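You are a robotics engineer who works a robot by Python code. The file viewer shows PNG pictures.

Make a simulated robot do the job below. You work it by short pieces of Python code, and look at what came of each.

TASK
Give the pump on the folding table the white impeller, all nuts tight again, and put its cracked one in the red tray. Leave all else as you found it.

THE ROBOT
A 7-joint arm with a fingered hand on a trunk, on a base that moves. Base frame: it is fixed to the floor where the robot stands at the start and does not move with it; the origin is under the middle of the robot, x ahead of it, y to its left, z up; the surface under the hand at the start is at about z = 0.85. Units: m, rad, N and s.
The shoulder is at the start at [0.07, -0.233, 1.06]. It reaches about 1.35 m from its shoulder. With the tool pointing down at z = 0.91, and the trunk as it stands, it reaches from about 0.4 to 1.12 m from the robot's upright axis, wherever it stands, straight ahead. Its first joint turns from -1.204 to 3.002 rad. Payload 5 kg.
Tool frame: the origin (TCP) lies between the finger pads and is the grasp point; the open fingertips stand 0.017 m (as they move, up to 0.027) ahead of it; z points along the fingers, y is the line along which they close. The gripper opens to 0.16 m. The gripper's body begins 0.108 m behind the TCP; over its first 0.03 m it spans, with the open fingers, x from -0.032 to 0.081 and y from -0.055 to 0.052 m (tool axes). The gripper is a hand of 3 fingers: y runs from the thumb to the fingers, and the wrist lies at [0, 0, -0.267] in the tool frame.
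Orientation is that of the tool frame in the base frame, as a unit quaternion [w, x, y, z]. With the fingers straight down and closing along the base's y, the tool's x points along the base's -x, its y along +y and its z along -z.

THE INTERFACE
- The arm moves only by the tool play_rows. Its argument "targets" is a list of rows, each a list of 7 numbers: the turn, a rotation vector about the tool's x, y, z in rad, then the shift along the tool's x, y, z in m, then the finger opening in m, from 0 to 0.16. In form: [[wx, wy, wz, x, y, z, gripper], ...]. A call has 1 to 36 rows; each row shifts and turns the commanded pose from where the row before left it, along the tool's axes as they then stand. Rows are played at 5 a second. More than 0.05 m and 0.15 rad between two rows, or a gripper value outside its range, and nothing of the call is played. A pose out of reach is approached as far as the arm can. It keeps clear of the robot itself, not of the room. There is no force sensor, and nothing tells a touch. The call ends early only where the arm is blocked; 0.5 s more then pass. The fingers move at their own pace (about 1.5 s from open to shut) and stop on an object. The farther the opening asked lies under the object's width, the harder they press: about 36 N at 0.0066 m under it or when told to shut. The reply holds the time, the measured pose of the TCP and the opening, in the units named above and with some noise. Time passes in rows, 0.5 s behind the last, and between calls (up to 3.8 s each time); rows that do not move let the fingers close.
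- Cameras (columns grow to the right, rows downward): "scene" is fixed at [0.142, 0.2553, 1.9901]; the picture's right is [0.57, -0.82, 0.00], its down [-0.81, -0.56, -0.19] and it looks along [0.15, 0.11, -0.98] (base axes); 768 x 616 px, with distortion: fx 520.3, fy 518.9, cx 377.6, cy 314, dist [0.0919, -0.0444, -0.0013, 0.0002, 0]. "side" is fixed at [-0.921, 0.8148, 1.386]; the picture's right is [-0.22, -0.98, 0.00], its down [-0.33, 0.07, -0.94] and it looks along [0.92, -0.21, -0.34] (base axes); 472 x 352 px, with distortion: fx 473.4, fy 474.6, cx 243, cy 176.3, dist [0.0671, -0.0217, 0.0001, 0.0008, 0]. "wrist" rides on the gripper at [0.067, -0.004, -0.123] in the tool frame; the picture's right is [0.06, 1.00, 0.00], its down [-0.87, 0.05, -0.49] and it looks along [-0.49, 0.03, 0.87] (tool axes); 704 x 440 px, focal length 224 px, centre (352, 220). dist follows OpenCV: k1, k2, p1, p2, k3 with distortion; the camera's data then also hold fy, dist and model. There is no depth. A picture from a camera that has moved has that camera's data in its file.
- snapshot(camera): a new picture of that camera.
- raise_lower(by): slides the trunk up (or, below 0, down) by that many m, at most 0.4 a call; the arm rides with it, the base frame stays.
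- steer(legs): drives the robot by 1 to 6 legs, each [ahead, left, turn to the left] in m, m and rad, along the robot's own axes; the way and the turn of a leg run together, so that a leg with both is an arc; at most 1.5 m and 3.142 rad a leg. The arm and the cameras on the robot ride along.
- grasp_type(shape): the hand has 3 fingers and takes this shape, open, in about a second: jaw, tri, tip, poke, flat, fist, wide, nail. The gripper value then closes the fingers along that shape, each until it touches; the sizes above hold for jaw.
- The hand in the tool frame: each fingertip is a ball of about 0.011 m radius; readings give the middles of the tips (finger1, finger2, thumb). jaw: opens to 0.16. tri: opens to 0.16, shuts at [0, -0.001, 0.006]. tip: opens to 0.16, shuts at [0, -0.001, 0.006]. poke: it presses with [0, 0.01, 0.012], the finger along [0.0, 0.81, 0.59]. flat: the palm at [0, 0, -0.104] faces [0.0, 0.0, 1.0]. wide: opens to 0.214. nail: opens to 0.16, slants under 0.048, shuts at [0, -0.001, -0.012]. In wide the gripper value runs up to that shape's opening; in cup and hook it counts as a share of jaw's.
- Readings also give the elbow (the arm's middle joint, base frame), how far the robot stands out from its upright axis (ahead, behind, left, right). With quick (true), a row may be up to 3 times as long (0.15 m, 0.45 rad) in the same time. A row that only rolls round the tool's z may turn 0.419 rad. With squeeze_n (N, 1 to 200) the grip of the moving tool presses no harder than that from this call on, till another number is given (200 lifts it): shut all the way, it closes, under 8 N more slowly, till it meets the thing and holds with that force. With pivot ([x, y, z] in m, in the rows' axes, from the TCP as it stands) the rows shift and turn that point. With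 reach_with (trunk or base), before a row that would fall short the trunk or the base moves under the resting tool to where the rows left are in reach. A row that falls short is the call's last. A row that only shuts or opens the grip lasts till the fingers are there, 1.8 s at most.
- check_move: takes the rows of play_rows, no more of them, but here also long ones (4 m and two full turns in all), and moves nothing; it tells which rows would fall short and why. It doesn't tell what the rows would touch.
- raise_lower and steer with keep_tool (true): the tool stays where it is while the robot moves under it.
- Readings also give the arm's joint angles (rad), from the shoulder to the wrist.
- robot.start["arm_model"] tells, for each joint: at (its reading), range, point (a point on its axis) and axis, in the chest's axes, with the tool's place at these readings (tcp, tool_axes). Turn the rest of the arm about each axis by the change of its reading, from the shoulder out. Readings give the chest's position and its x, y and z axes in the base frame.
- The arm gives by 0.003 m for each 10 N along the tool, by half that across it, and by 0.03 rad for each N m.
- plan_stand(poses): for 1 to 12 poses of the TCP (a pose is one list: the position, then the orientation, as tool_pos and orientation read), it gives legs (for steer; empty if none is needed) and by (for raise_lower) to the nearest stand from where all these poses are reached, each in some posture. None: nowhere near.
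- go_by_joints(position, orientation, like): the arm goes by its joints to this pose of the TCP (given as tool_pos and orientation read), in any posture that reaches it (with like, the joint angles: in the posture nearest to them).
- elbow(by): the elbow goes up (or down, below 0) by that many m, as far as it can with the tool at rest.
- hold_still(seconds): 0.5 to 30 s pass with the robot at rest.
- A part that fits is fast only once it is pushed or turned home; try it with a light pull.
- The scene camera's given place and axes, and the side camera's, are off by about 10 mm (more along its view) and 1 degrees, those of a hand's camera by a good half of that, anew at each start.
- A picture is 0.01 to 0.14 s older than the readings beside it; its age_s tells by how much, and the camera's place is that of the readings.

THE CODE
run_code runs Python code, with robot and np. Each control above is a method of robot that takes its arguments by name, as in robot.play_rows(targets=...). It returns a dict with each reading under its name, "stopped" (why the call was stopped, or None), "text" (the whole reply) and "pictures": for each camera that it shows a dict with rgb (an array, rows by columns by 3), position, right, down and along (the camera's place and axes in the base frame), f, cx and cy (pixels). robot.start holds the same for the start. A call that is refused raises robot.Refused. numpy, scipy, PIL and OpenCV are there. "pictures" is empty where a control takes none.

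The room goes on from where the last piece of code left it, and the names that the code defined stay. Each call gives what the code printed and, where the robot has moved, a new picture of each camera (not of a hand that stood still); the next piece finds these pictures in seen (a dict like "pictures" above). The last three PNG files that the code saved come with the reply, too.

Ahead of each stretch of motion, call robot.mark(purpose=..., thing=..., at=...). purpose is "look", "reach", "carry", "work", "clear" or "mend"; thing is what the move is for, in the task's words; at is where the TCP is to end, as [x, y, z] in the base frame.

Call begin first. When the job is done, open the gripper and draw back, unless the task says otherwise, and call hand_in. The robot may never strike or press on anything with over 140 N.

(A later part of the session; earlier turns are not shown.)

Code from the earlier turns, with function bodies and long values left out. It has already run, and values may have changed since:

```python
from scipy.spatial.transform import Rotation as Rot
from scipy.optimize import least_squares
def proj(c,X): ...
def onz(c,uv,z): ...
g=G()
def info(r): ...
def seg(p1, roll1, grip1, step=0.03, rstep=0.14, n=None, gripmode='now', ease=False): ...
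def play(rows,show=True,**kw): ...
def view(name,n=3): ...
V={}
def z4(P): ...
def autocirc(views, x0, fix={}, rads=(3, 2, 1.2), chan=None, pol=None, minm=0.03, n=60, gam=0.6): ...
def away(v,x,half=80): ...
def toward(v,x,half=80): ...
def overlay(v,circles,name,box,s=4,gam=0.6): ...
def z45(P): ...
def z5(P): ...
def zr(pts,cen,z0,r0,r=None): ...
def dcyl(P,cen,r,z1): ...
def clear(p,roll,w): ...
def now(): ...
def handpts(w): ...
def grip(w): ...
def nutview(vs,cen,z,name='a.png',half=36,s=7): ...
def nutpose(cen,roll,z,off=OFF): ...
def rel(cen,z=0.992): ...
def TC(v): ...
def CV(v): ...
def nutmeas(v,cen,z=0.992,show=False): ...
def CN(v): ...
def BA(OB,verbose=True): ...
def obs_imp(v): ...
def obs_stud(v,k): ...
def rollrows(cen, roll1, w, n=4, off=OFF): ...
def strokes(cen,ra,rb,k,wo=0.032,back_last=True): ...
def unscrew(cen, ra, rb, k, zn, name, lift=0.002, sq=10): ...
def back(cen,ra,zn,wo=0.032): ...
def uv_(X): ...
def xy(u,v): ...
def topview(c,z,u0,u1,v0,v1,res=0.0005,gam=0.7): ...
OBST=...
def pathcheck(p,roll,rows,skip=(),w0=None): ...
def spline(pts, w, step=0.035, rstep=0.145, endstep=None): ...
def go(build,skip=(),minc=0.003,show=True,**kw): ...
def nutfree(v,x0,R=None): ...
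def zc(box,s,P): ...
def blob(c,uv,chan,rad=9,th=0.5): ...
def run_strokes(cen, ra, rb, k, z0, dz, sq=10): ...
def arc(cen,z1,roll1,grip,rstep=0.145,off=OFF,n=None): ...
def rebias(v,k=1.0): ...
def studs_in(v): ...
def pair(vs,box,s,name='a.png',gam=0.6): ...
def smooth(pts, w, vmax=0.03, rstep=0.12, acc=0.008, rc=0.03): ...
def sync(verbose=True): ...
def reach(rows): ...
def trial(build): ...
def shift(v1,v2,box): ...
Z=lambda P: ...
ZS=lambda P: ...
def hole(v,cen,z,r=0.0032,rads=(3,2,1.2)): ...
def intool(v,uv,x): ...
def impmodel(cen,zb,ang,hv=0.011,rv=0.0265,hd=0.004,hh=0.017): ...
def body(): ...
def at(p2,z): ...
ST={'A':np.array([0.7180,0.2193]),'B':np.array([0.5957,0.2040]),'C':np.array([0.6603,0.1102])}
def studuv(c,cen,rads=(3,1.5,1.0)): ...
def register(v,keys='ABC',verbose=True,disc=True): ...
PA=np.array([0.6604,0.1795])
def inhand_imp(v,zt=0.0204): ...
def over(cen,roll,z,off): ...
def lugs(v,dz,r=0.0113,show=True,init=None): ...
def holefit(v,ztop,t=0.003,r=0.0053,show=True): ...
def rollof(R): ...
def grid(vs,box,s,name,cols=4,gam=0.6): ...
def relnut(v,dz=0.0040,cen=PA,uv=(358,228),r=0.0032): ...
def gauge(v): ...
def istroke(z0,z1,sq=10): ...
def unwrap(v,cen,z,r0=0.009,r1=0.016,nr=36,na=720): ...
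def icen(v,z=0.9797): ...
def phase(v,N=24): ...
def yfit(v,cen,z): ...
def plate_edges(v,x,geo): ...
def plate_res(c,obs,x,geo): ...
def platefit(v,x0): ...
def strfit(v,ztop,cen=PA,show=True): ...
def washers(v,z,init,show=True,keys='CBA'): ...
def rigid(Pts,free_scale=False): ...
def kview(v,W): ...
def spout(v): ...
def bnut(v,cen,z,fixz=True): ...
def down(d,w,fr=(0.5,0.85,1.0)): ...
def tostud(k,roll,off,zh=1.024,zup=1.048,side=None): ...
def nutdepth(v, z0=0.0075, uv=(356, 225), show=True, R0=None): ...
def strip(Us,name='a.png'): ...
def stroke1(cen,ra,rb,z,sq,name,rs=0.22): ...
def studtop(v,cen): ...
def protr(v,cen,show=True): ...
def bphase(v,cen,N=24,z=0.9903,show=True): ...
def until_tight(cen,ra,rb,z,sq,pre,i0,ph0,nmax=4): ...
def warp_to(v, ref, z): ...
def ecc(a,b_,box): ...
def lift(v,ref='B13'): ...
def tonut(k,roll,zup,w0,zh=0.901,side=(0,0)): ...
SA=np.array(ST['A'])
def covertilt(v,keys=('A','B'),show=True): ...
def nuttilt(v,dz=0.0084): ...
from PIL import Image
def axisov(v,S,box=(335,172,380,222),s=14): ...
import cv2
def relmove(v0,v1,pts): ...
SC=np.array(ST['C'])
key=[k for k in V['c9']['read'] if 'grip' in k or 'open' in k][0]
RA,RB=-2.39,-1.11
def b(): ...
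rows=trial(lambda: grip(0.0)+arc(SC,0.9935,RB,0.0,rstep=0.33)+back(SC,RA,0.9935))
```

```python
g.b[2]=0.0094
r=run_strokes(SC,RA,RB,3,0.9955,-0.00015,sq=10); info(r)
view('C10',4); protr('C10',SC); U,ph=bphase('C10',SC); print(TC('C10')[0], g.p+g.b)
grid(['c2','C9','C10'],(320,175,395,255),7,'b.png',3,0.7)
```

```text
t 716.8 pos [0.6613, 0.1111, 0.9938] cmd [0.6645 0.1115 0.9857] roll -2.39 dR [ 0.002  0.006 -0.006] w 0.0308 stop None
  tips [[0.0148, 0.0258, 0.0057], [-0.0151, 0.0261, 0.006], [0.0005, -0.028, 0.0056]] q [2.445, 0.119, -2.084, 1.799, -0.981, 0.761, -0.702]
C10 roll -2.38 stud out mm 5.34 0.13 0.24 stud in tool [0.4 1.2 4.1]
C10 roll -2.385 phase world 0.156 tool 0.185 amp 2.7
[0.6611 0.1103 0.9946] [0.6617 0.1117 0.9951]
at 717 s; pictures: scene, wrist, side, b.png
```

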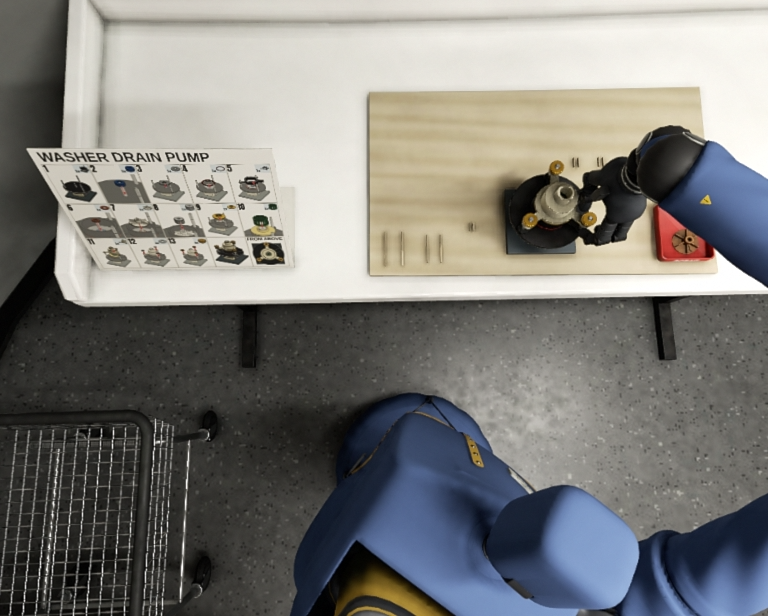

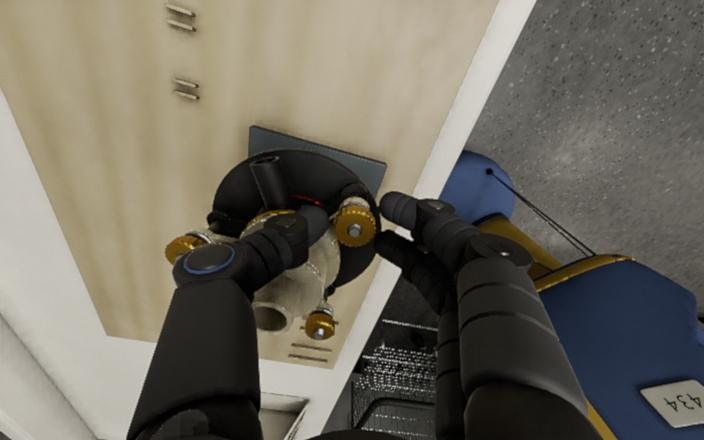

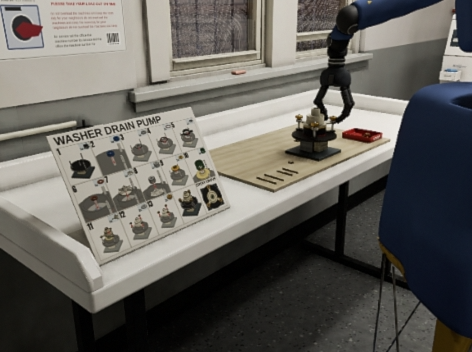

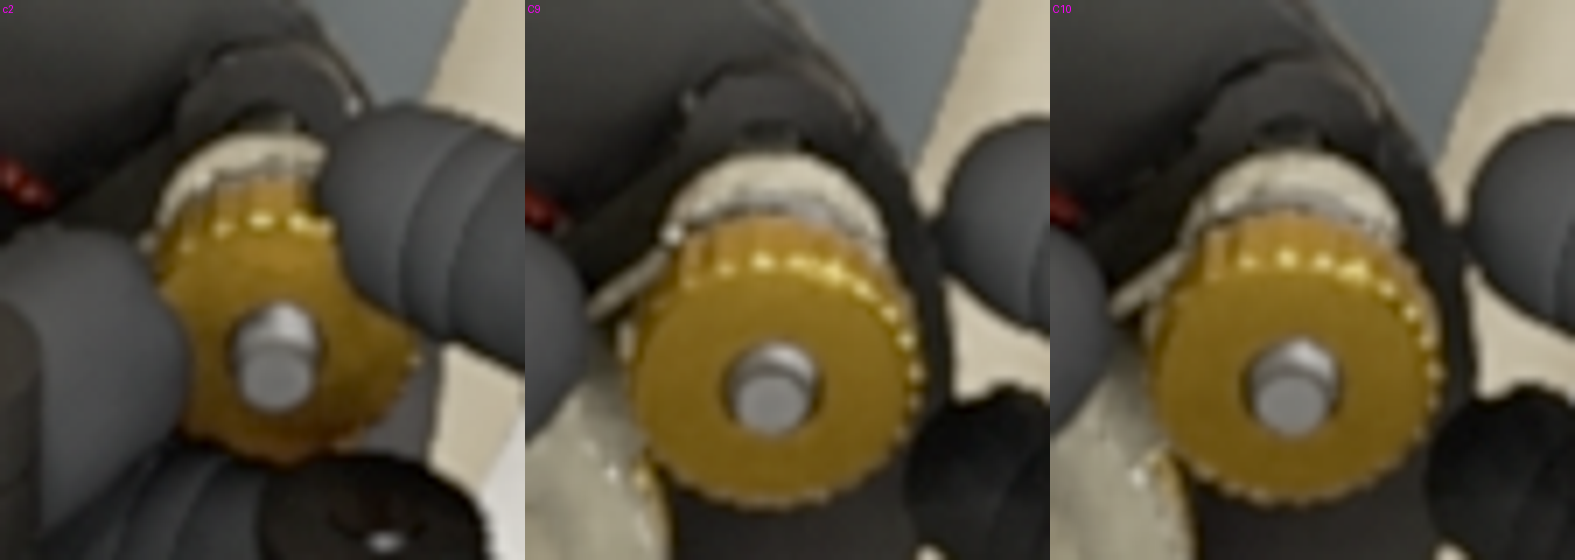

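```python
g.b[:2]=g.b[:2]+[-0.0003,-0.0006]
r=run_strokes(SC,RA,RB,9,0.9951,-0.00017,sq=10); info(r)
view('C11',4); protr('C11',SC); U,ph=bphase('C11',SC); print(TC('C11')[0], g.p+g.b)
grid(['c2','C10','C11'],(320,175,395,255),7,'b.png',3,0.7)
```

```text
t 748.2 pos [0.6628, 0.1115, 0.9954] cmd [0.6648 0.1121 0.9842] roll -2.39 dR [ 0.001 -0.003 -0.005] w 0.0317 stop None
  tips [[0.015, 0.0266, 0.0065], [-0.0151, 0.0261, 0.006], [0.0005, -0.028, 0.0056]] q [2.431, 0.122, -2.065, 1.799, -1.007, 0.744, -0.709]
C11 roll -2.39 stud out mm 7.37 0.09 0.34 stud in tool [0.1 2.9 4.1]
C11 roll -2.386 phase world 0.139 tool 0.169 amp 6.2
[0.6626 0.1116 0.9946] [0.6617 0.1117 0.9936]
at 748 s; pictures: scene, wrist, side, b.png
```

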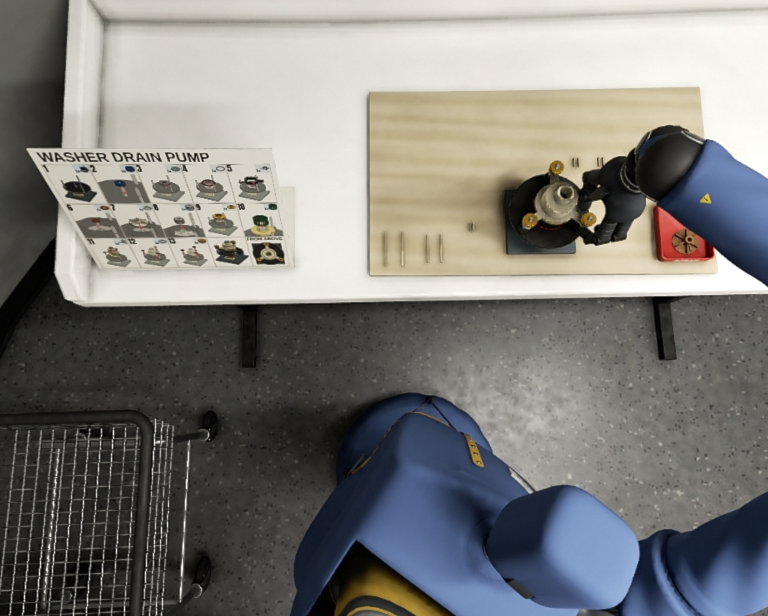

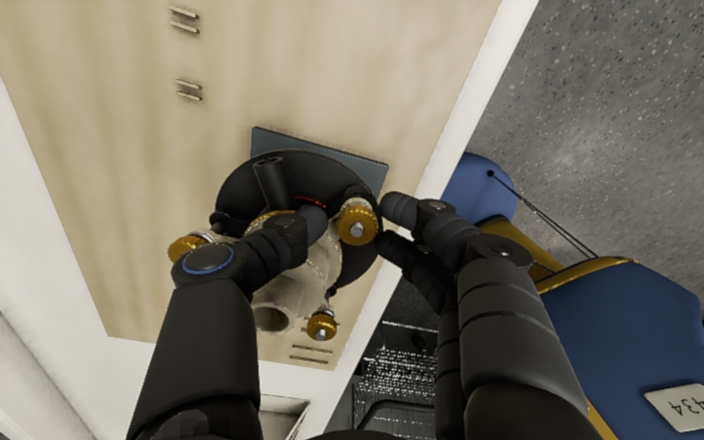

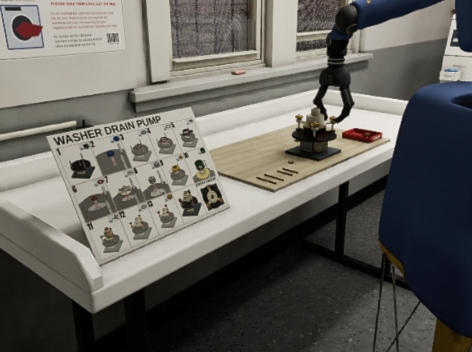

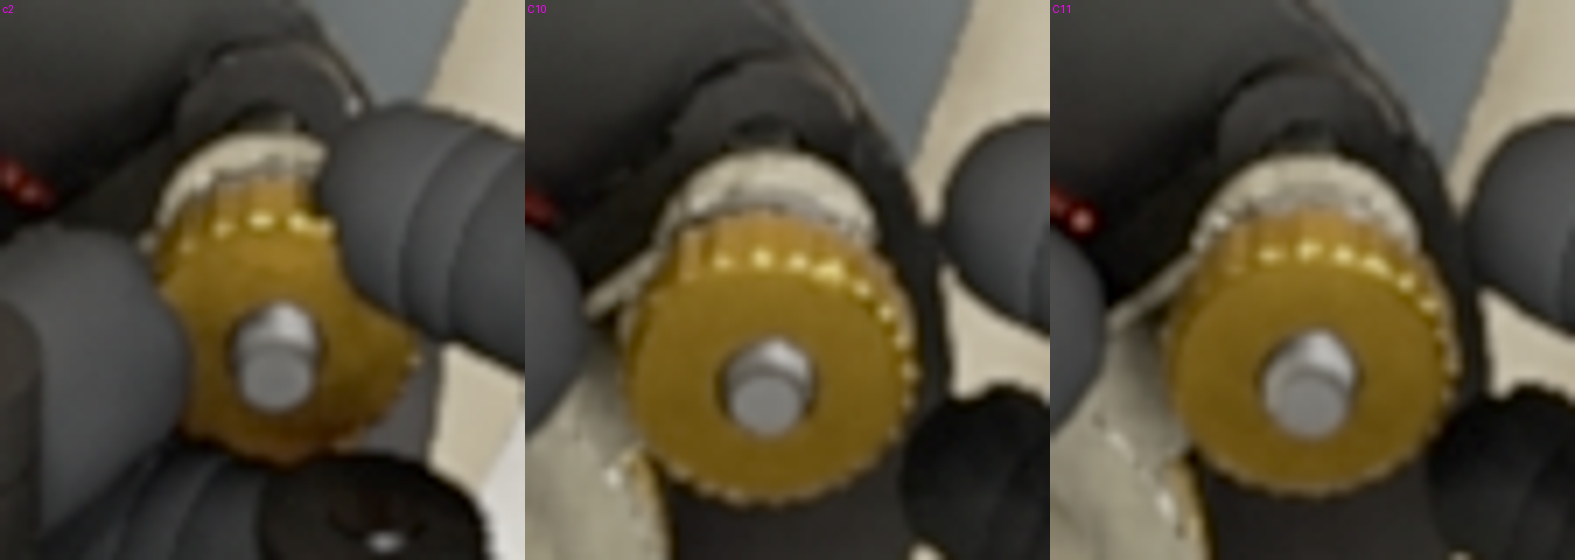

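```python
g.b=g.b+[0.0005,0.0002,0.0009]
ph0=ph
for i in (12,13):
    U,ph=stroke1(SC,RA,-1.16,0.9934,11,'C%d'%i,rs=0.25); print('  moved',round((ph-ph0)%0.2618,3),TC('C%d'%i)[0]); ph0=ph
grid(['C11','C12','C13'],(320,175,395,255),7,'b.png',3,0.7)
```

```text
t 750.4 pos [0.6637, 0.109, 0.9931] cmd [0.6648 0.1097 0.9831] roll -1.16 dR [ 0.002 -0.003 -0.01 ] w 0.0158 stop None
  tips [[0.0149, 0.0168, 0.0043], [-0.0154, 0.0152, 0.0044], [-0.0004, -0.0179, 0.0036]] q [2.325, 0.166, -1.92, 1.782, -1.203, 0.674, 0.461]
C12 roll -2.39 stud out mm 7.61 0.12 0.35 stud in tool [1.3 2.2 2.8]
C12 roll -2.387 phase world 0.076 tool 0.106 amp 6.7
  moved 0.198 [0.662  0.112  0.9933]
t 754.8 pos [0.6626, 0.1103, 0.9935] cmd [0.6648 0.1097 0.9831] roll -1.16 dR [ 0.005  0.003 -0.01 ] w 0.0165 stop None
  tips [[0.0159, 0.0157, 0.0053], [-0.0147, 0.0149, 0.0053], [0.0001, -0.0187, 0.004]] q [2.316, 0.171, -1.911, 1.78, -1.21, 0.675, 0.457]
C13 roll -2.39 stud out mm 7.62 0.09 0.24 stud in tool [1.6 2.  3.2]
C13 roll -2.386 phase world 0.219 tool 0.249 amp 6.1
  moved 0.143 [0.662  0.1119 0.9937]
at 757 s; pictures: scene, wrist, side, b.png
```

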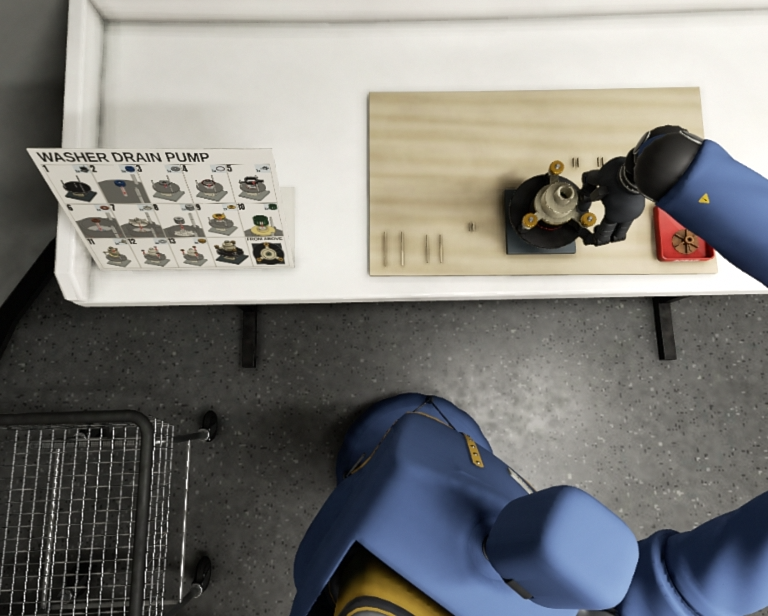

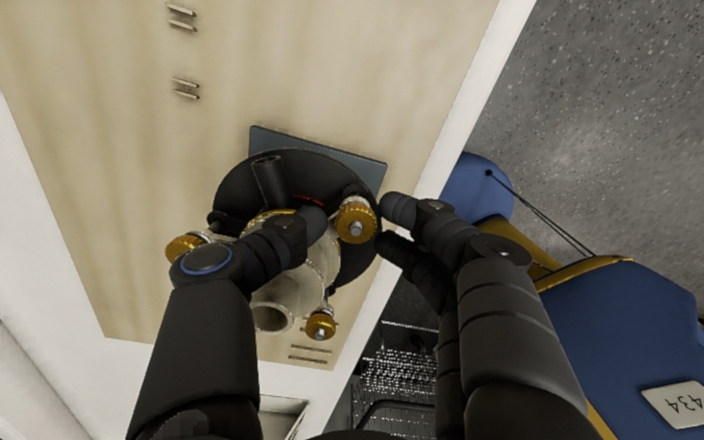

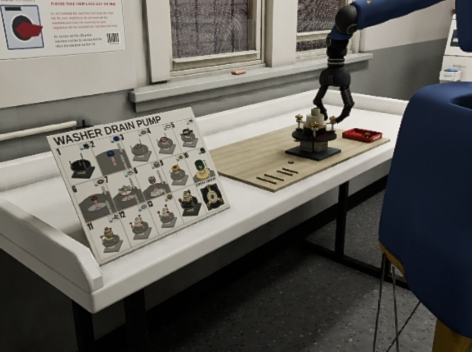

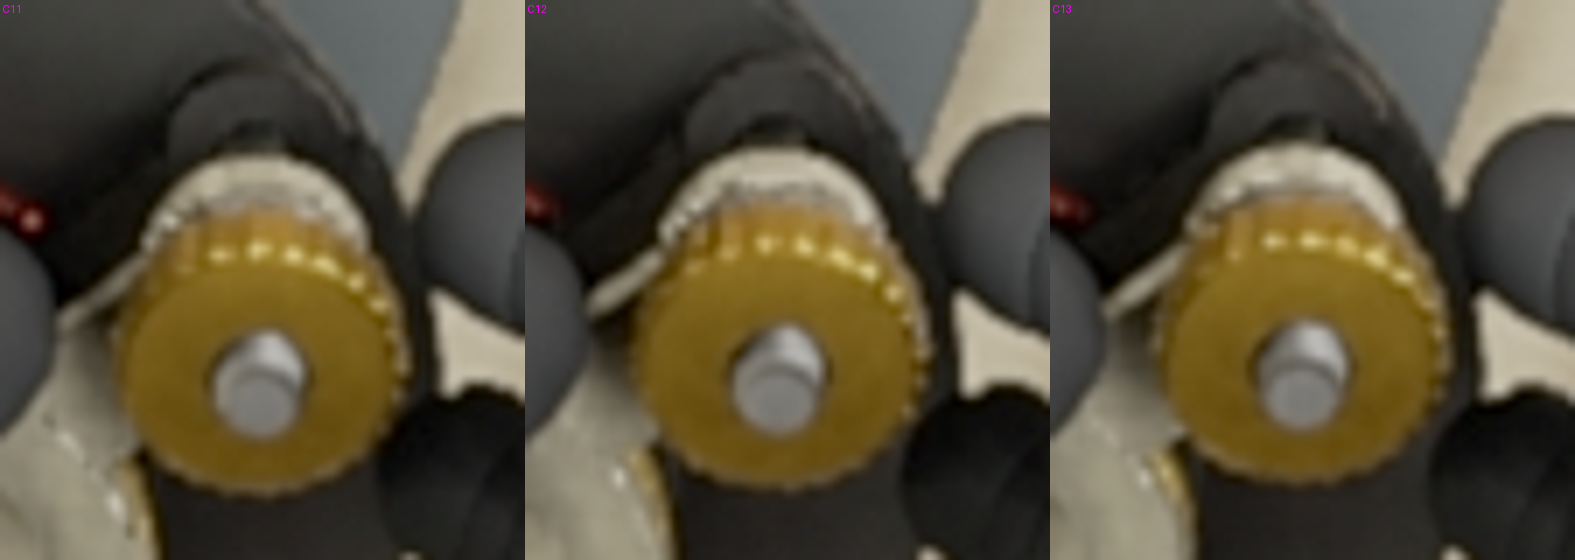

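```python
i=14
U,ph=stroke1(SC,RA,-1.16,0.9933,14,'C%d'%i,rs=0.21); print('  moved',round((ph-ph0)%0.2618,3),TC('C%d'%i)[0]); ph0=ph
grid(['C12','C13','C14'],(320,175,395,255),7,'b.png',3,0.7)
```

```text
t 759.6 pos [0.6636, 0.1094, 0.9953] cmd [0.6648 0.1097 0.983 ] roll -1.16 dR [ 0.001 -0.002 -0.007] w 0.0188 stop None
  tips [[0.0153, 0.0179, 0.0056], [-0.0151, 0.0162, 0.0058], [-0.0002, -0.0214, 0.004]] q [2.323, 0.168, -1.916, 1.782, -1.206, 0.67, 0.457]
C14 roll -2.39 stud out mm 7.86 0.05 0.28 stud in tool [0.9 2.1 3.6]
C14 roll -2.39 phase world 0.225 tool 0.258 amp 6.3
  moved 0.006 [0.662  0.1115 0.9941]
at 762 s; pictures: scene, wrist, side, b.png
```

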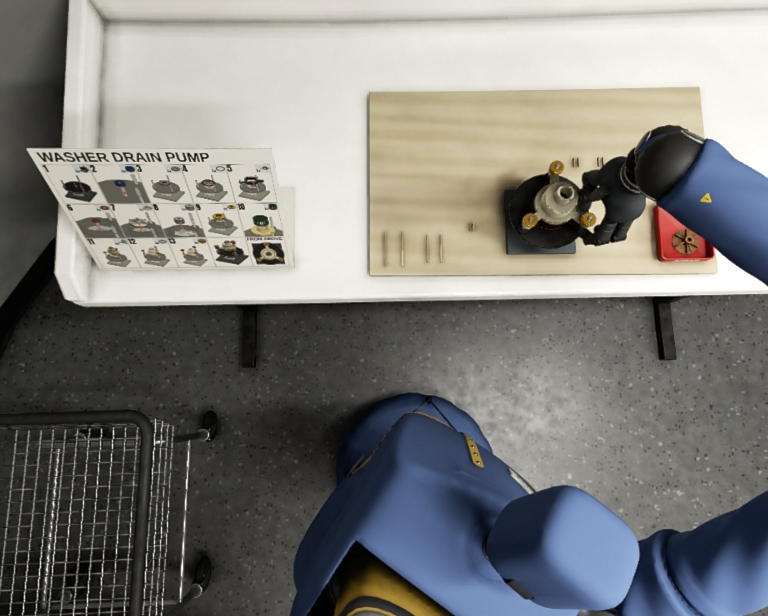

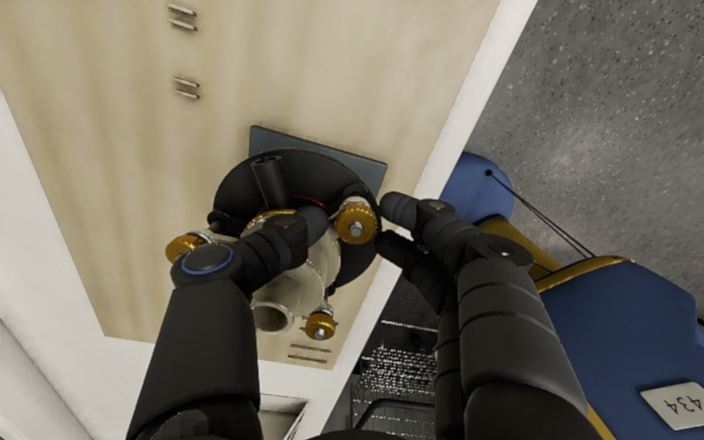

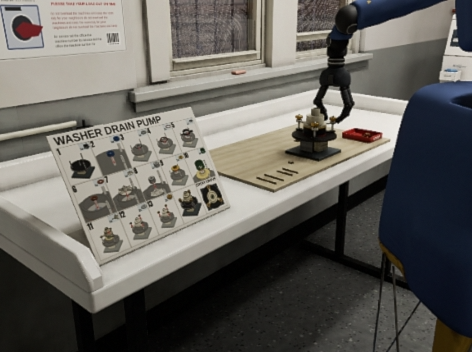

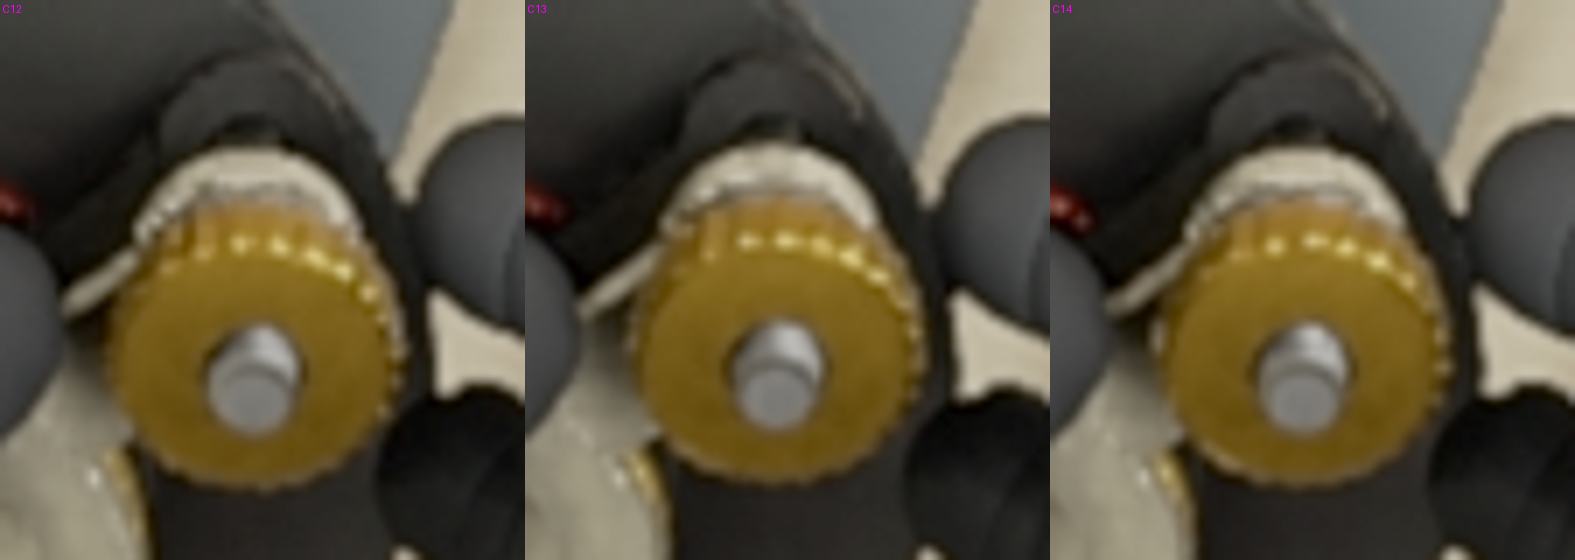

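```python
i=15
U,ph=stroke1(SC,RA,RA+0.76,0.9930,17,'C%d'%i,rs=0.16); print('  moved',round((ph-ph0)%0.2618,3),TC('C%d'%i)[0]); ph0=ph
grid(['C13','C14','C15'],(320,175,395,255),7,'b.png',3,0.7)
```

```text
t 764.3 pos [0.6628, 0.1102, 0.9938] cmd [0.6649 0.1106 0.9827] roll -1.63 dR [ 0.002 -0.004 -0.003] w 0.0159 stop None
  tips [[0.0155, 0.0172, 0.006], [-0.0153, 0.0168, 0.0067], [-0.0008, -0.0196, 0.0044]] q [2.361, 0.154, -1.97, 1.787, -1.136, 0.696, 0.005]
C15 roll -2.38 stud out mm 7.89 0.08 0.21 stud in tool [0.7 2.1 2.8]
C15 roll -2.383 phase world 0.083 tool 0.11 amp 7.2
  moved 0.12 [0.6621 0.111  0.9933]
at 766 s; pictures: scene, wrist, side, b.png
```

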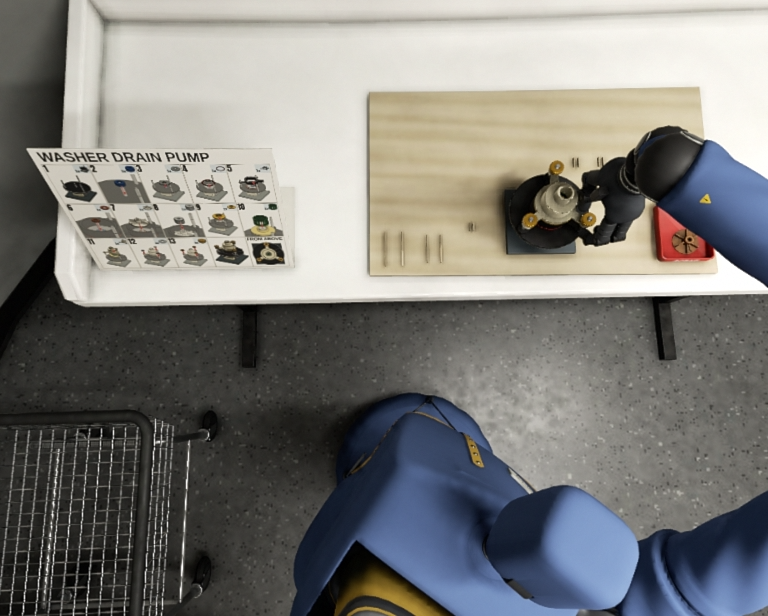

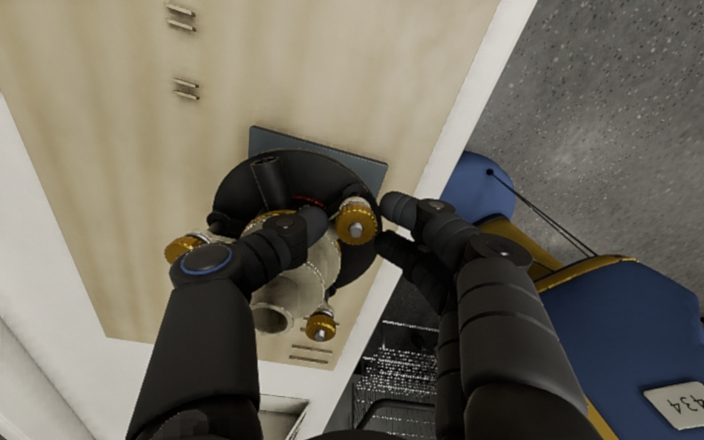

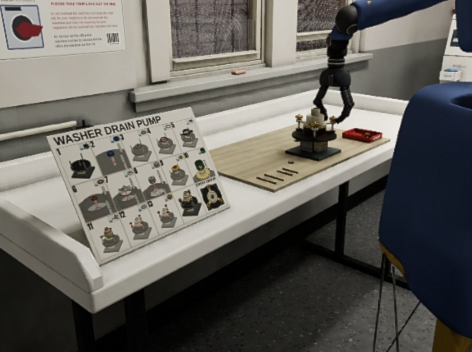

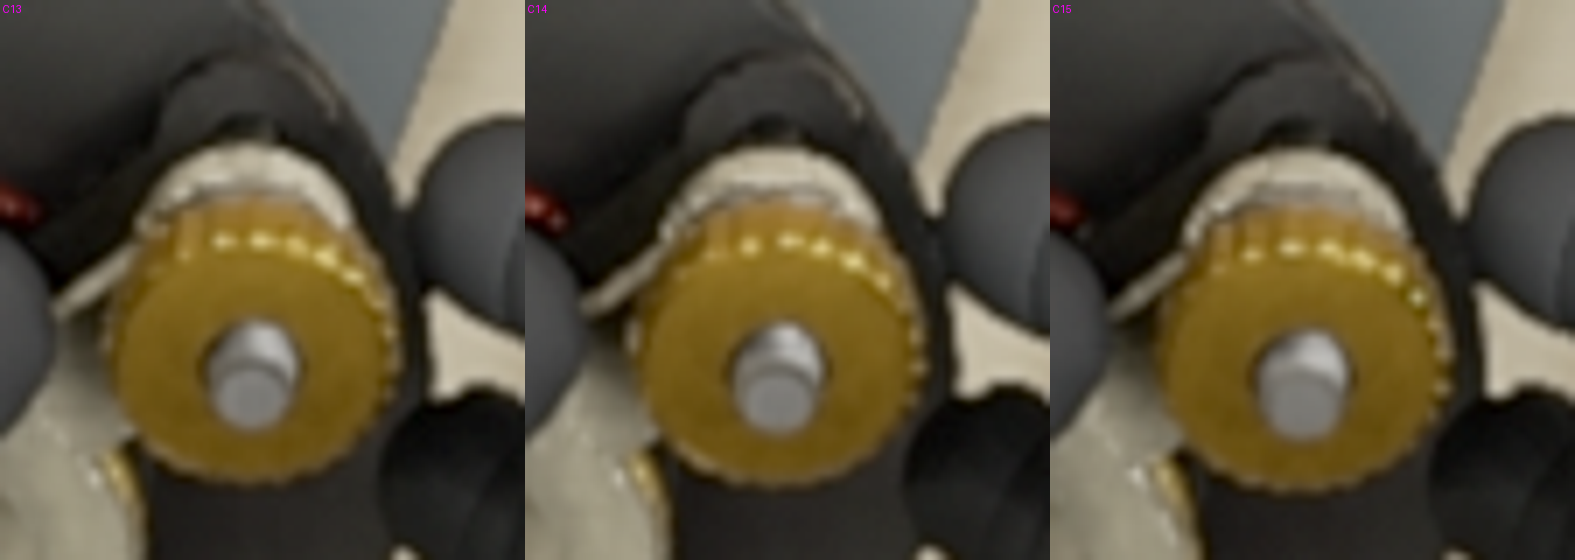

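```python
def relpts(v0,v1,pts,mov,win=15):
    c0=CV(v0); c1=CV(v1); gr=lambda v: cv2.cvtColor(np.uint8(np.clip(255*(V[v]['rgb']/255.)**0.7,0,255)),cv2.COLOR_RGB2GRAY); g0,g1=gr(v0),gr(v1)
    al=pts+mov; X=np.array([onz(c0,uv,z) for uv,z in al]); P0=np.float32([uv for uv,z in al]); G=np.float32(proj(c1,X))
    P1,st,er=cv2.calcOpticalFlowPyrLK(g0,g1,P0.reshape(-1,1,2)-0.5,G.reshape(-1,1,2).copy()-0.5,winSize=(win,win),maxLevel=0,flags=cv2.OPTFLOW_USE_INITIAL_FLOW,criteria=(3,50,0.001)); P1=P1.reshape(-1,2)+0.5; n=len(pts)
    def cam(s):
        Q=Rot.from_rotvec(s[3:]).as_matrix(); p,_=TC(v1)
        return dict(c1,position=p+Q@(c1['position']-p)+s[:3],right=Q@c1['right'],down=Q@c1['down'],along=Q@c1['along'])
    s=least_squares(lambda s: np.r_[(proj(cam(s),X[:n])-P1[:n]).ravel()/0.12,s[3:]/0.004],np.zeros(6),x_scale=0.001,loss='soft_l1')
    d=cam(s.x); out=[((onz(d,P1[i],X[i,2])-X[i])[:2]*1000).round(2).tolist() for i in range(n,len(al))]
    print(v0,v1,'static rms px',np.sqrt(np.median((s.fun[:-3]*0.12)**2)).round(2),'moved (world xy mm)',out)
stat=[((183,12),0.862),((186,26),0.862),((186,88),0.862),((252,127),0.872),((388,164),0.872),((266,161),0.95),((311,352),0.862),((107,336),0.86),((333,369),0.86),((321,334),0.9975),((357,233),0.9975),((218,218),0.94),((492,174),0.3)]
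mov=[((260,318),1.031),((285,322),1.031),((272,331),1.031),((354,203),0.972)]
for v in ['C9','C10','C12','C13','C14','C15']: relpts('C11',v,stat,mov)
grid(['C11','C15'],(150,180,400,350),3.5,'b.png',2,0.7) if False else grid(['C11','C15'],(150,180,400,350),3,'b.png',2,0.7)
```

```text
C11 C9 static rms px 0.26 moved (world xy mm) [[-1.05, -0.44], [-0.29, 0.44], [-0.44, -0.07], [0.16, 0.07]]
C11 C10 static rms px 0.15 moved (world xy mm) [[-1.34, -1.33], [0.06, -0.3], [0.19, -0.61], [-0.12, -0.08]]
C11 C12 static rms px 0.09 moved (world xy mm) [[0.13, -2.5], [0.18, 0.03], [0.32, -0.16], [0.4, 0.46]]
C11 C13 static rms px 0.18 moved (world xy mm) [[0.92, -1.36], [0.37, -0.21], [0.25, -0.46], [0.23, -0.19]]
C11 C14 static rms px 0.14 moved (world xy mm) [[0.16, -0.94], [0.43, -0.23], [0.09, -0.52], [0.21, -0.24]]
C11 C15 static rms px 0.17 moved (world xy mm) [[-0.03, -1.56], [0.46, -0.85], [0.27, -1.41], [0.45, 0.05]]
at 766 s; pictures: b.png
```

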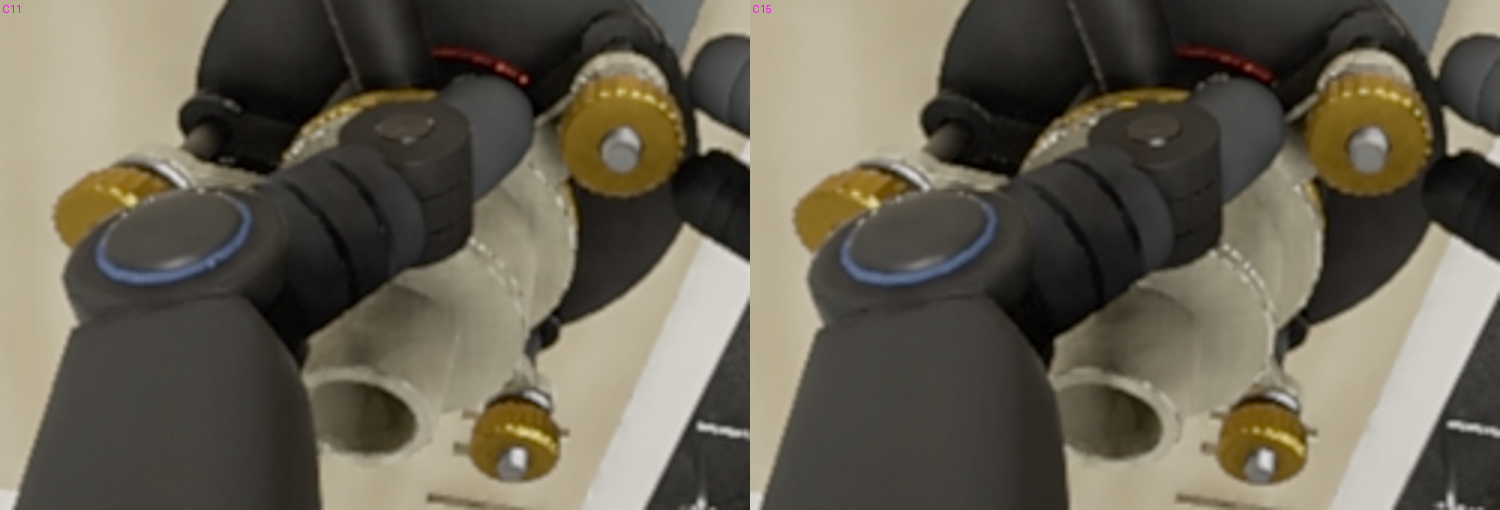

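```python
def hop(k,roll,zup,bulge,zend=0.9935,w=0.032):
    p0=g.p.copy(); r0=g.roll; cur=p0[:2]+g.b[:2]; S=np.array(ST[k]); mid=(cur+S)/2; n=(mid-PA)/np.linalg.norm(mid-PA)
    return smooth([(p0+[0,0,0.032],r0),(at(mid+n*bulge,zup),(r0+roll)/2),(nutpose(S,roll,1.03),roll),(nutpose(S,roll,1.008),roll),(nutpose(S,roll,zend),roll)],w,vmax=0.025,rstep=0.14,acc=0.006)
OBST['nC']=(SC,0.0138,0.990); OBST['nA']=(SA,0.0138,0.990)
for zup,bu in [(1.035,0.035),(1.045,0.03),(1.04,0.045),(1.05,0.02)]:
    rows=trial(lambda: hop('A',-1.03,zup,bu)); print(zup,bu,len(rows),pathcheck(g.p,g.roll,rows,('lugA','lugC','flange')),pathcheck(g.p,g.roll,rows,('lugA','lugC','flange','nA','nC')))
```

```text
1.035 0.035 16 (np.float64(-0.0111), 'spout', 8) (np.float64(-0.0111), 'spout', 8)
1.045 0.03 16 (np.float64(-0.0075), 'spout', 7) (np.float64(-0.0075), 'spout', 7)
1.04 0.045 16 (np.float64(-0.0055), 'spout', 8) (np.float64(-0.0055), 'spout', 8)
1.05 0.02 16 (np.float64(-0.0071), 'spout', 7) (np.float64(-0.0071), 'spout', 7)
at 766 s; pictures: none, as the robot has not moved
```

```python
for zup,bu in [(1.035,0.07),(1.045,0.06),(1.06,0.04),(1.07,0.02),(1.04,0.08)]:
    rows=trial(lambda: hop('A',-1.03,zup,bu)); print(zup,bu,len(rows),pathcheck(g.p,g.roll,rows,('lugA','lugC','flange')),pathcheck(g.p,g.roll,rows,('lugA','lugC','flange','nA','nC')))
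def hop2(k,roll,zup,rad,zend=0.9935,w=0.032,nm=2):
    p0=g.p.copy(); r0=g.roll; cur=p0[:2]+g.b[:2]; S=np.array(ST[k]); a0=np.arctan2(*(cur-PA)[::-1]); a1=np.arctan2(*(S-PA)[::-1]); da=(a1-a0+np.pi)%(2*np.pi)-np.pi
    mids=[(at(PA+rad*np.array([np.cos(a0+da*f),np.sin(a0+da*f)]),zup),r0+(roll-r0)*f) for f in np.arange(1,nm+1)/(nm+1)]
    return smooth([(p0+[0,0,0.034],r0)]+mids+[(nutpose(S,roll,1.032),roll),(nutpose(S,roll,1.008),roll),(nutpose(S,roll,zend),roll)],w,vmax=0.025,rstep=0.14,acc=0.006)
for zup,rad in [(1.035,0.085),(1.04,0.09),(1.045,0.085),(1.055,0.075)]:
    rows=trial(lambda: hop2('A',-1.03,zup,rad)); print(zup,rad,len(rows),pathcheck(g.p,g.roll,rows,('lugA','lugC','flange')),pathcheck(g.p,g.roll,rows,('lugA','lugC','flange','nA','nC')))
```

```text
1.035 0.07 16 (np.float64(-0.0041), 'spout', 10) (np.float64(-0.0041), 'spout', 10)
1.045 0.06 16 (np.float64(-0.0026), 'spout', 11) (np.float64(-0.0026), 'spout', 11)
1.06 0.04 16 (np.float64(-0.0003), 'spout', 11) (np.float64(-0.0003), 'spout', 11)
1.07 0.02 16 (np.float64(0.0002), 'spout', 11) (np.float64(0.0002), 'spout', 11)
1.04 0.08 16 (np.float64(-0.0013), 'spout', 11) (np.float64(-0.0013), 'spout', 11)
1.035 0.085 16 (np.float64(-0.0018), 'spout', 10) (np.float64(-0.0018), 'spout', 10)
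1.04 0.09 16 (np.float64(0.0024), 'spout', 10) (np.float64(0.0024), 'spout', 10)
1.045 0.085 16 (np.float64(0.0032), 'spout', 11) (np.float64(0.0032), 'spout', 11)
1.055 0.075 16 (np.float64(0.0034), 'dome', 0) (np.float64(0.0034), 'dome', 0)
at 766 s; pictures: none, as the robot has not moved
```

```python
robot.mark(purpose='reach',thing='second brass nut',at=[*SA,0.9935])
bC=g.b.copy(); print(bC)
def b():
    p0=g.p.copy(); r0=g.roll; cur=p0[:2]+g.b[:2]; S=SA; roll=-1.03; zup=1.052; rad=0.086
    a0=np.arctan2(*(cur-PA)[::-1]); a1=np.arctan2(*(S-PA)[::-1]); da=a1-a0
    mids=[(at(PA+rad*np.array([np.cos(a0+da*f),np.sin(a0+da*f)]),zup),r0+(roll-r0)*f) for f in (0.33,0.72)]
    g.b=np.array([-0.0016,-0.0004,g.b[2]])
    return smooth([(p0+[0,0,0.034],r0)]+mids+[(nutpose(S,roll,1.036),roll),(nutpose(S,roll,1.016),roll)],0.032,vmax=0.025,rstep=0.14,acc=0.006)
r=go(b,skip=('lugA','lugC','flange'),minc=0.0025)
view('A15',4); print(TC('A15')[0],g.p+g.b); protr('A15',SA); bphase('A15',SA); d,x,y=covertilt('A15')
```

```text
[-0.0026 -0.0003  0.0103]
rows 15 clearance (np.float64(0.0034), 'nC', 0)
t 769.6 pos [0.7186, 0.2174, 1.0172] cmd [0.7212 0.2188 1.0057] roll -1.03 dR [-0.002  0.003 -0.002] w 0.0335 stop None
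  tips [[0.0147, 0.0266, 0.0065], [-0.0148, 0.0272, 0.0055], [0.0001, -0.0273, 0.0038]] q [2.334, -0.066, -1.993, 1.454, -1.196, 0.808, 0.482]
[0.7198 0.2177 1.0177] [0.7196 0.2184 1.016 ]
A15 roll -1.03 stud out mm 9.23 0.14 0.06 stud in tool [-1.1  2.1 27.2]
A15 roll -1.028 phase world 0.239 tool 0.221 amp 6.5
A15 shift [-0.5  0.1 -0.4] spout [ 1.23 -1.4 ] 11.51 0.11 50 flange [-1.63 -0.24] 44.0 0.48 57
at 770 s; pictures: scene, wrist, side
```

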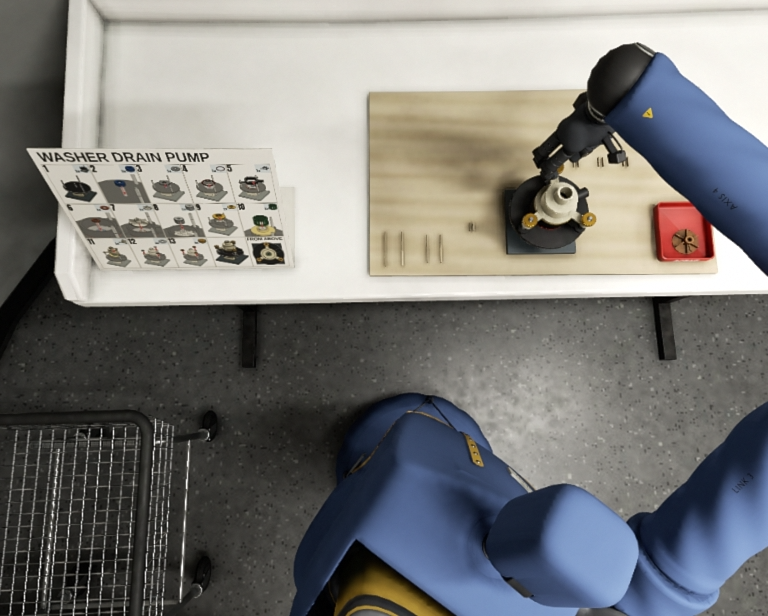

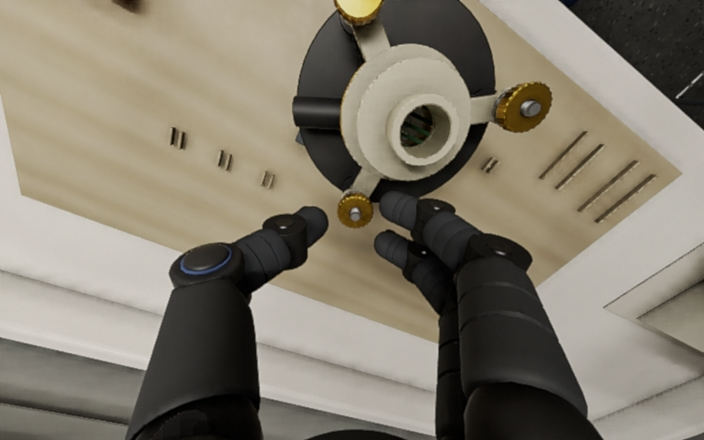

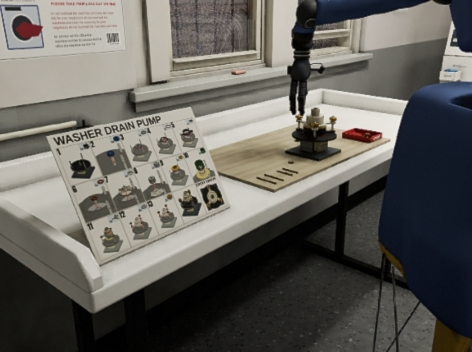

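```python
g.b=g.b+[-0.0002,-0.0006,0.0013]
p1=nutpose(SA,-1.03,0.9934); p0=g.p.copy(); rows=[]
for f in (0.4,0.8,1.0): rows+=seg(p0+(p1-p0)*f,g.roll,0.032,n=1)
r=play(rows); print(r['tool_pos'])
robot.mark(purpose='work',thing='second brass nut',at=[*SA,0.9934])
ph0=0.247
U,ph=stroke1(SA,-1.03,-0.27,0.9934,16,'A16',rs=0.16); print('  moved',round((ph-ph0)%0.2618,3),TC('A16')[0]); ph0=ph
d,x,y=covertilt('A16')
grid(['a2','A14','A16'],(320,175,395,255),7,'b.png',3,0.8)
```

```text
t 770.8 pos [0.719, 0.2193, 0.9915] cmd [0.7214 0.2194 0.9818] roll -1.03 dR [-0.002  0.003 -0.002] w 0.0337 stop None
  tips [[0.0151, 0.0257, 0.0057], [-0.0148, 0.0272, 0.0055], [0.0001, -0.0273, 0.0038]] q [2.307, -0.063, -1.995, 1.478, -1.171, 0.773, 0.511]
[0.719, 0.2193, 0.9915]
t 773.3 pos [0.7188, 0.2189, 0.9913] cmd [0.7202 0.2185 0.9818] roll -0.27 dR [ 0.004  0.003 -0.005] w 0.0183 stop None
  tips [[0.0153, 0.0166, 0.006], [-0.0142, 0.0142, 0.0062], [0.0004, -0.0219, 0.0047]] q [2.279, -0.051, -1.957, 1.477, -1.216, 0.742, 1.258]
A16 roll -1.03 stud out mm 8.3 0.08 0.06 stud in tool [0.1 1.7 2. ]
A16 roll -1.027 phase world 0.108 tool 0.088 amp 6.8
  moved 0.123 [0.7202 0.2183 0.9925]
A16 shift [-0.9  0.3  0.3] spout [ 1.38 -1.43] 11.34 0.04 50 flange [-1.09 -0.03] 43.4 0.47 48
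at 775 s; pictures: scene, wrist, side, b.png
```

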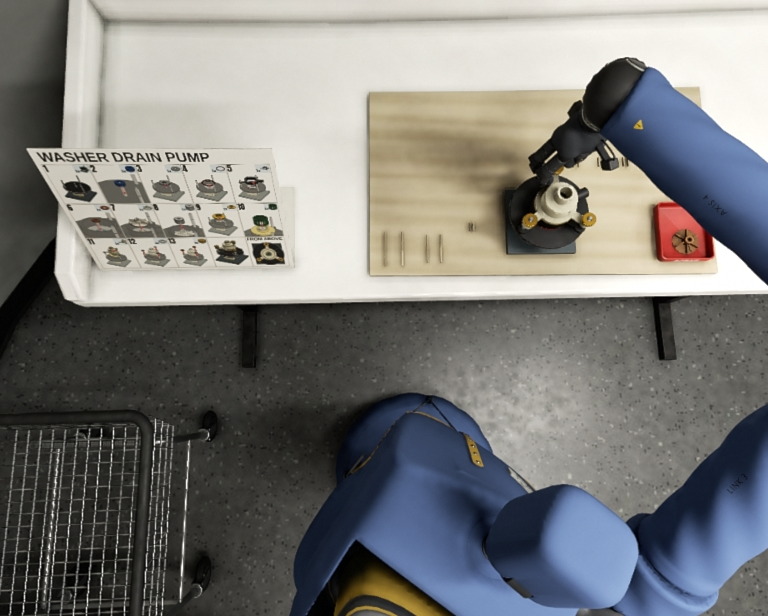

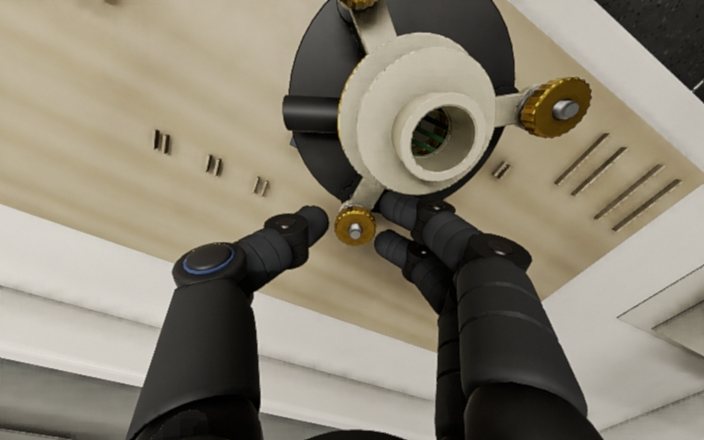

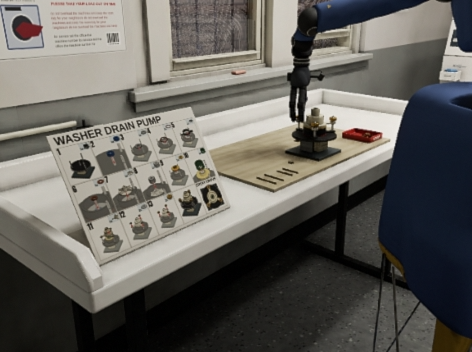

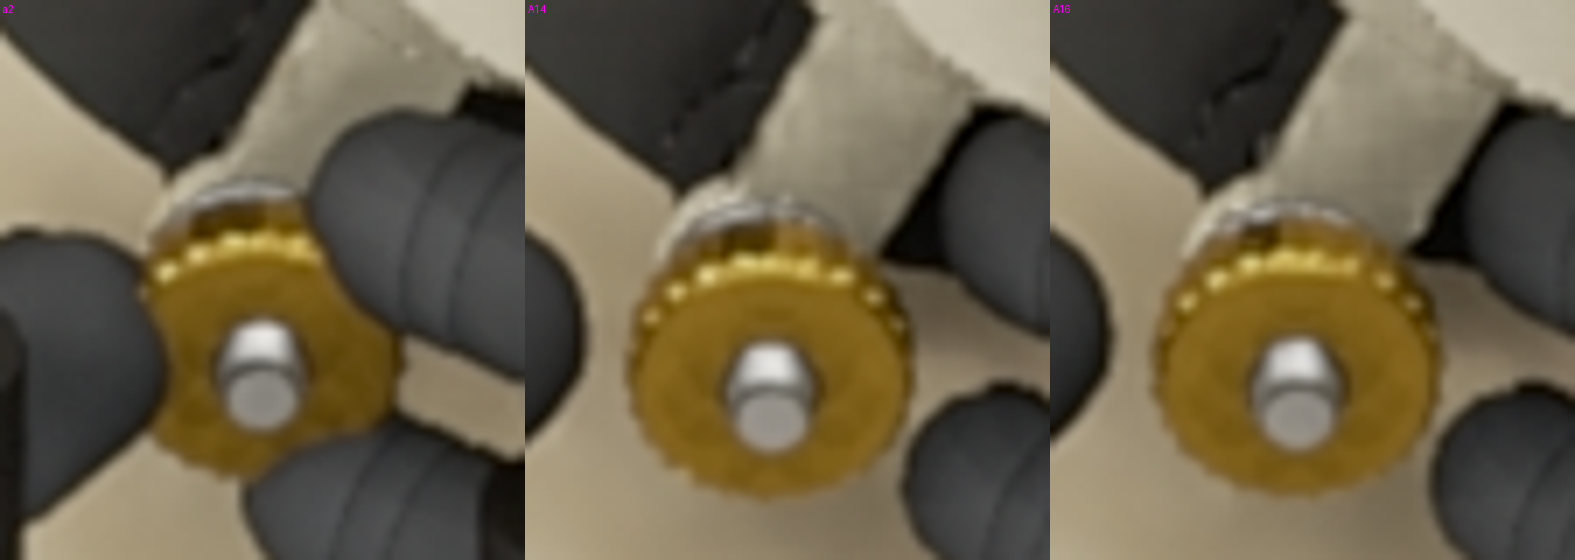

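```python
stat=[((163,141),0.862),((213,165),0.862),((260,186),0.862),((500,170),0.862),((604,135),0.862),((558,183),0.862),((678,181),0.862),((617,227),0.862),((288,98),0.95),((288,128),0.95),((562,112),0.9975),((354,233),0.9975),((297,143),0.872)]
mov=[((413,135),1.031),((470,130),1.031),((443,110),1.031),((440,170),1.031),((505,98),0.975),((505,124),0.975),((362,14),0.975),((386,34),0.975)]
for v in ['A10','A11','A12','A14','A16','a2']: relpts('A13',v,stat,mov)
ims=[]
for v in ['a2','A10','A12','A13','A14','A16']:
    c=CV(v); uv,e,n=studuv(c,ST['B']); u,w=uv
    M=np.float32([[8,0,-(u-82)*8],[0,8,-(w-35)*8]]); im=cv2.warpAffine(np.uint8(255*(V[v]['rgb']/255.)**0.8),M,(8*70,8*70),flags=cv2.INTER_CUBIC); cv2.putText(im,v,(5,20),0,0.7,(255,0,255),2); ims.append(im)
Image.fromarray(np.vstack([np.hstack(ims[:3]),np.hstack(ims[3:])])).save('a.png')
```

```text
A13 A10 static rms px 0.17 moved (world xy mm) [[-0.79, 0.68], [-1.32, 0.84], [-0.59, -0.01], [-1.33, 0.57], [1.2, -0.21], [0.11, 0.06], [-0.86, -0.11], [-2.0, -21.68]]
A13 A11 static rms px 0.07 moved (world xy mm) [[-0.84, 0.73], [-1.17, 0.37], [-0.61, 0.17], [-1.4, 0.52], [1.1, -0.13], [-0.21, 0.25], [-0.71, -0.08], [-1.07, 3.18]]
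A13 A12 static rms px 0.04 moved (world xy mm) [[-0.08, 0.19], [-0.28, 0.67], [-0.02, -0.07], [-0.38, 0.01], [1.49, -0.38], [-0.04, 0.05], [-0.43, -0.08], [-0.35, -1.17]]
A13 A14 static rms px 0.09 moved (world xy mm) [[0.33, 0.07], [0.25, -0.28], [0.48, -0.07], [-0.05, -0.05], [-0.13, 0.07], [0.42, -0.05], [0.0, -0.18], [-0.05, 2.92]]
A13 A16 static rms px 0.07 moved (world xy mm) [[0.38, -0.12], [0.42, -0.11], [0.72, -0.23], [-0.14, 0.04], [3.24, -0.83], [0.45, 0.1], [2.02, 0.65], [0.7, -18.49]]
A13 a2 static rms px 0.2 moved (world xy mm) [[0.33, 0.72], [0.07, 0.06], [0.86, 0.14], [-1.64, 0.64], [19.58, -35.3], [1.04, 0.49], [0.07, -0.44], [-0.57, 4.4]]
at 775 s; pictures: a.png
```

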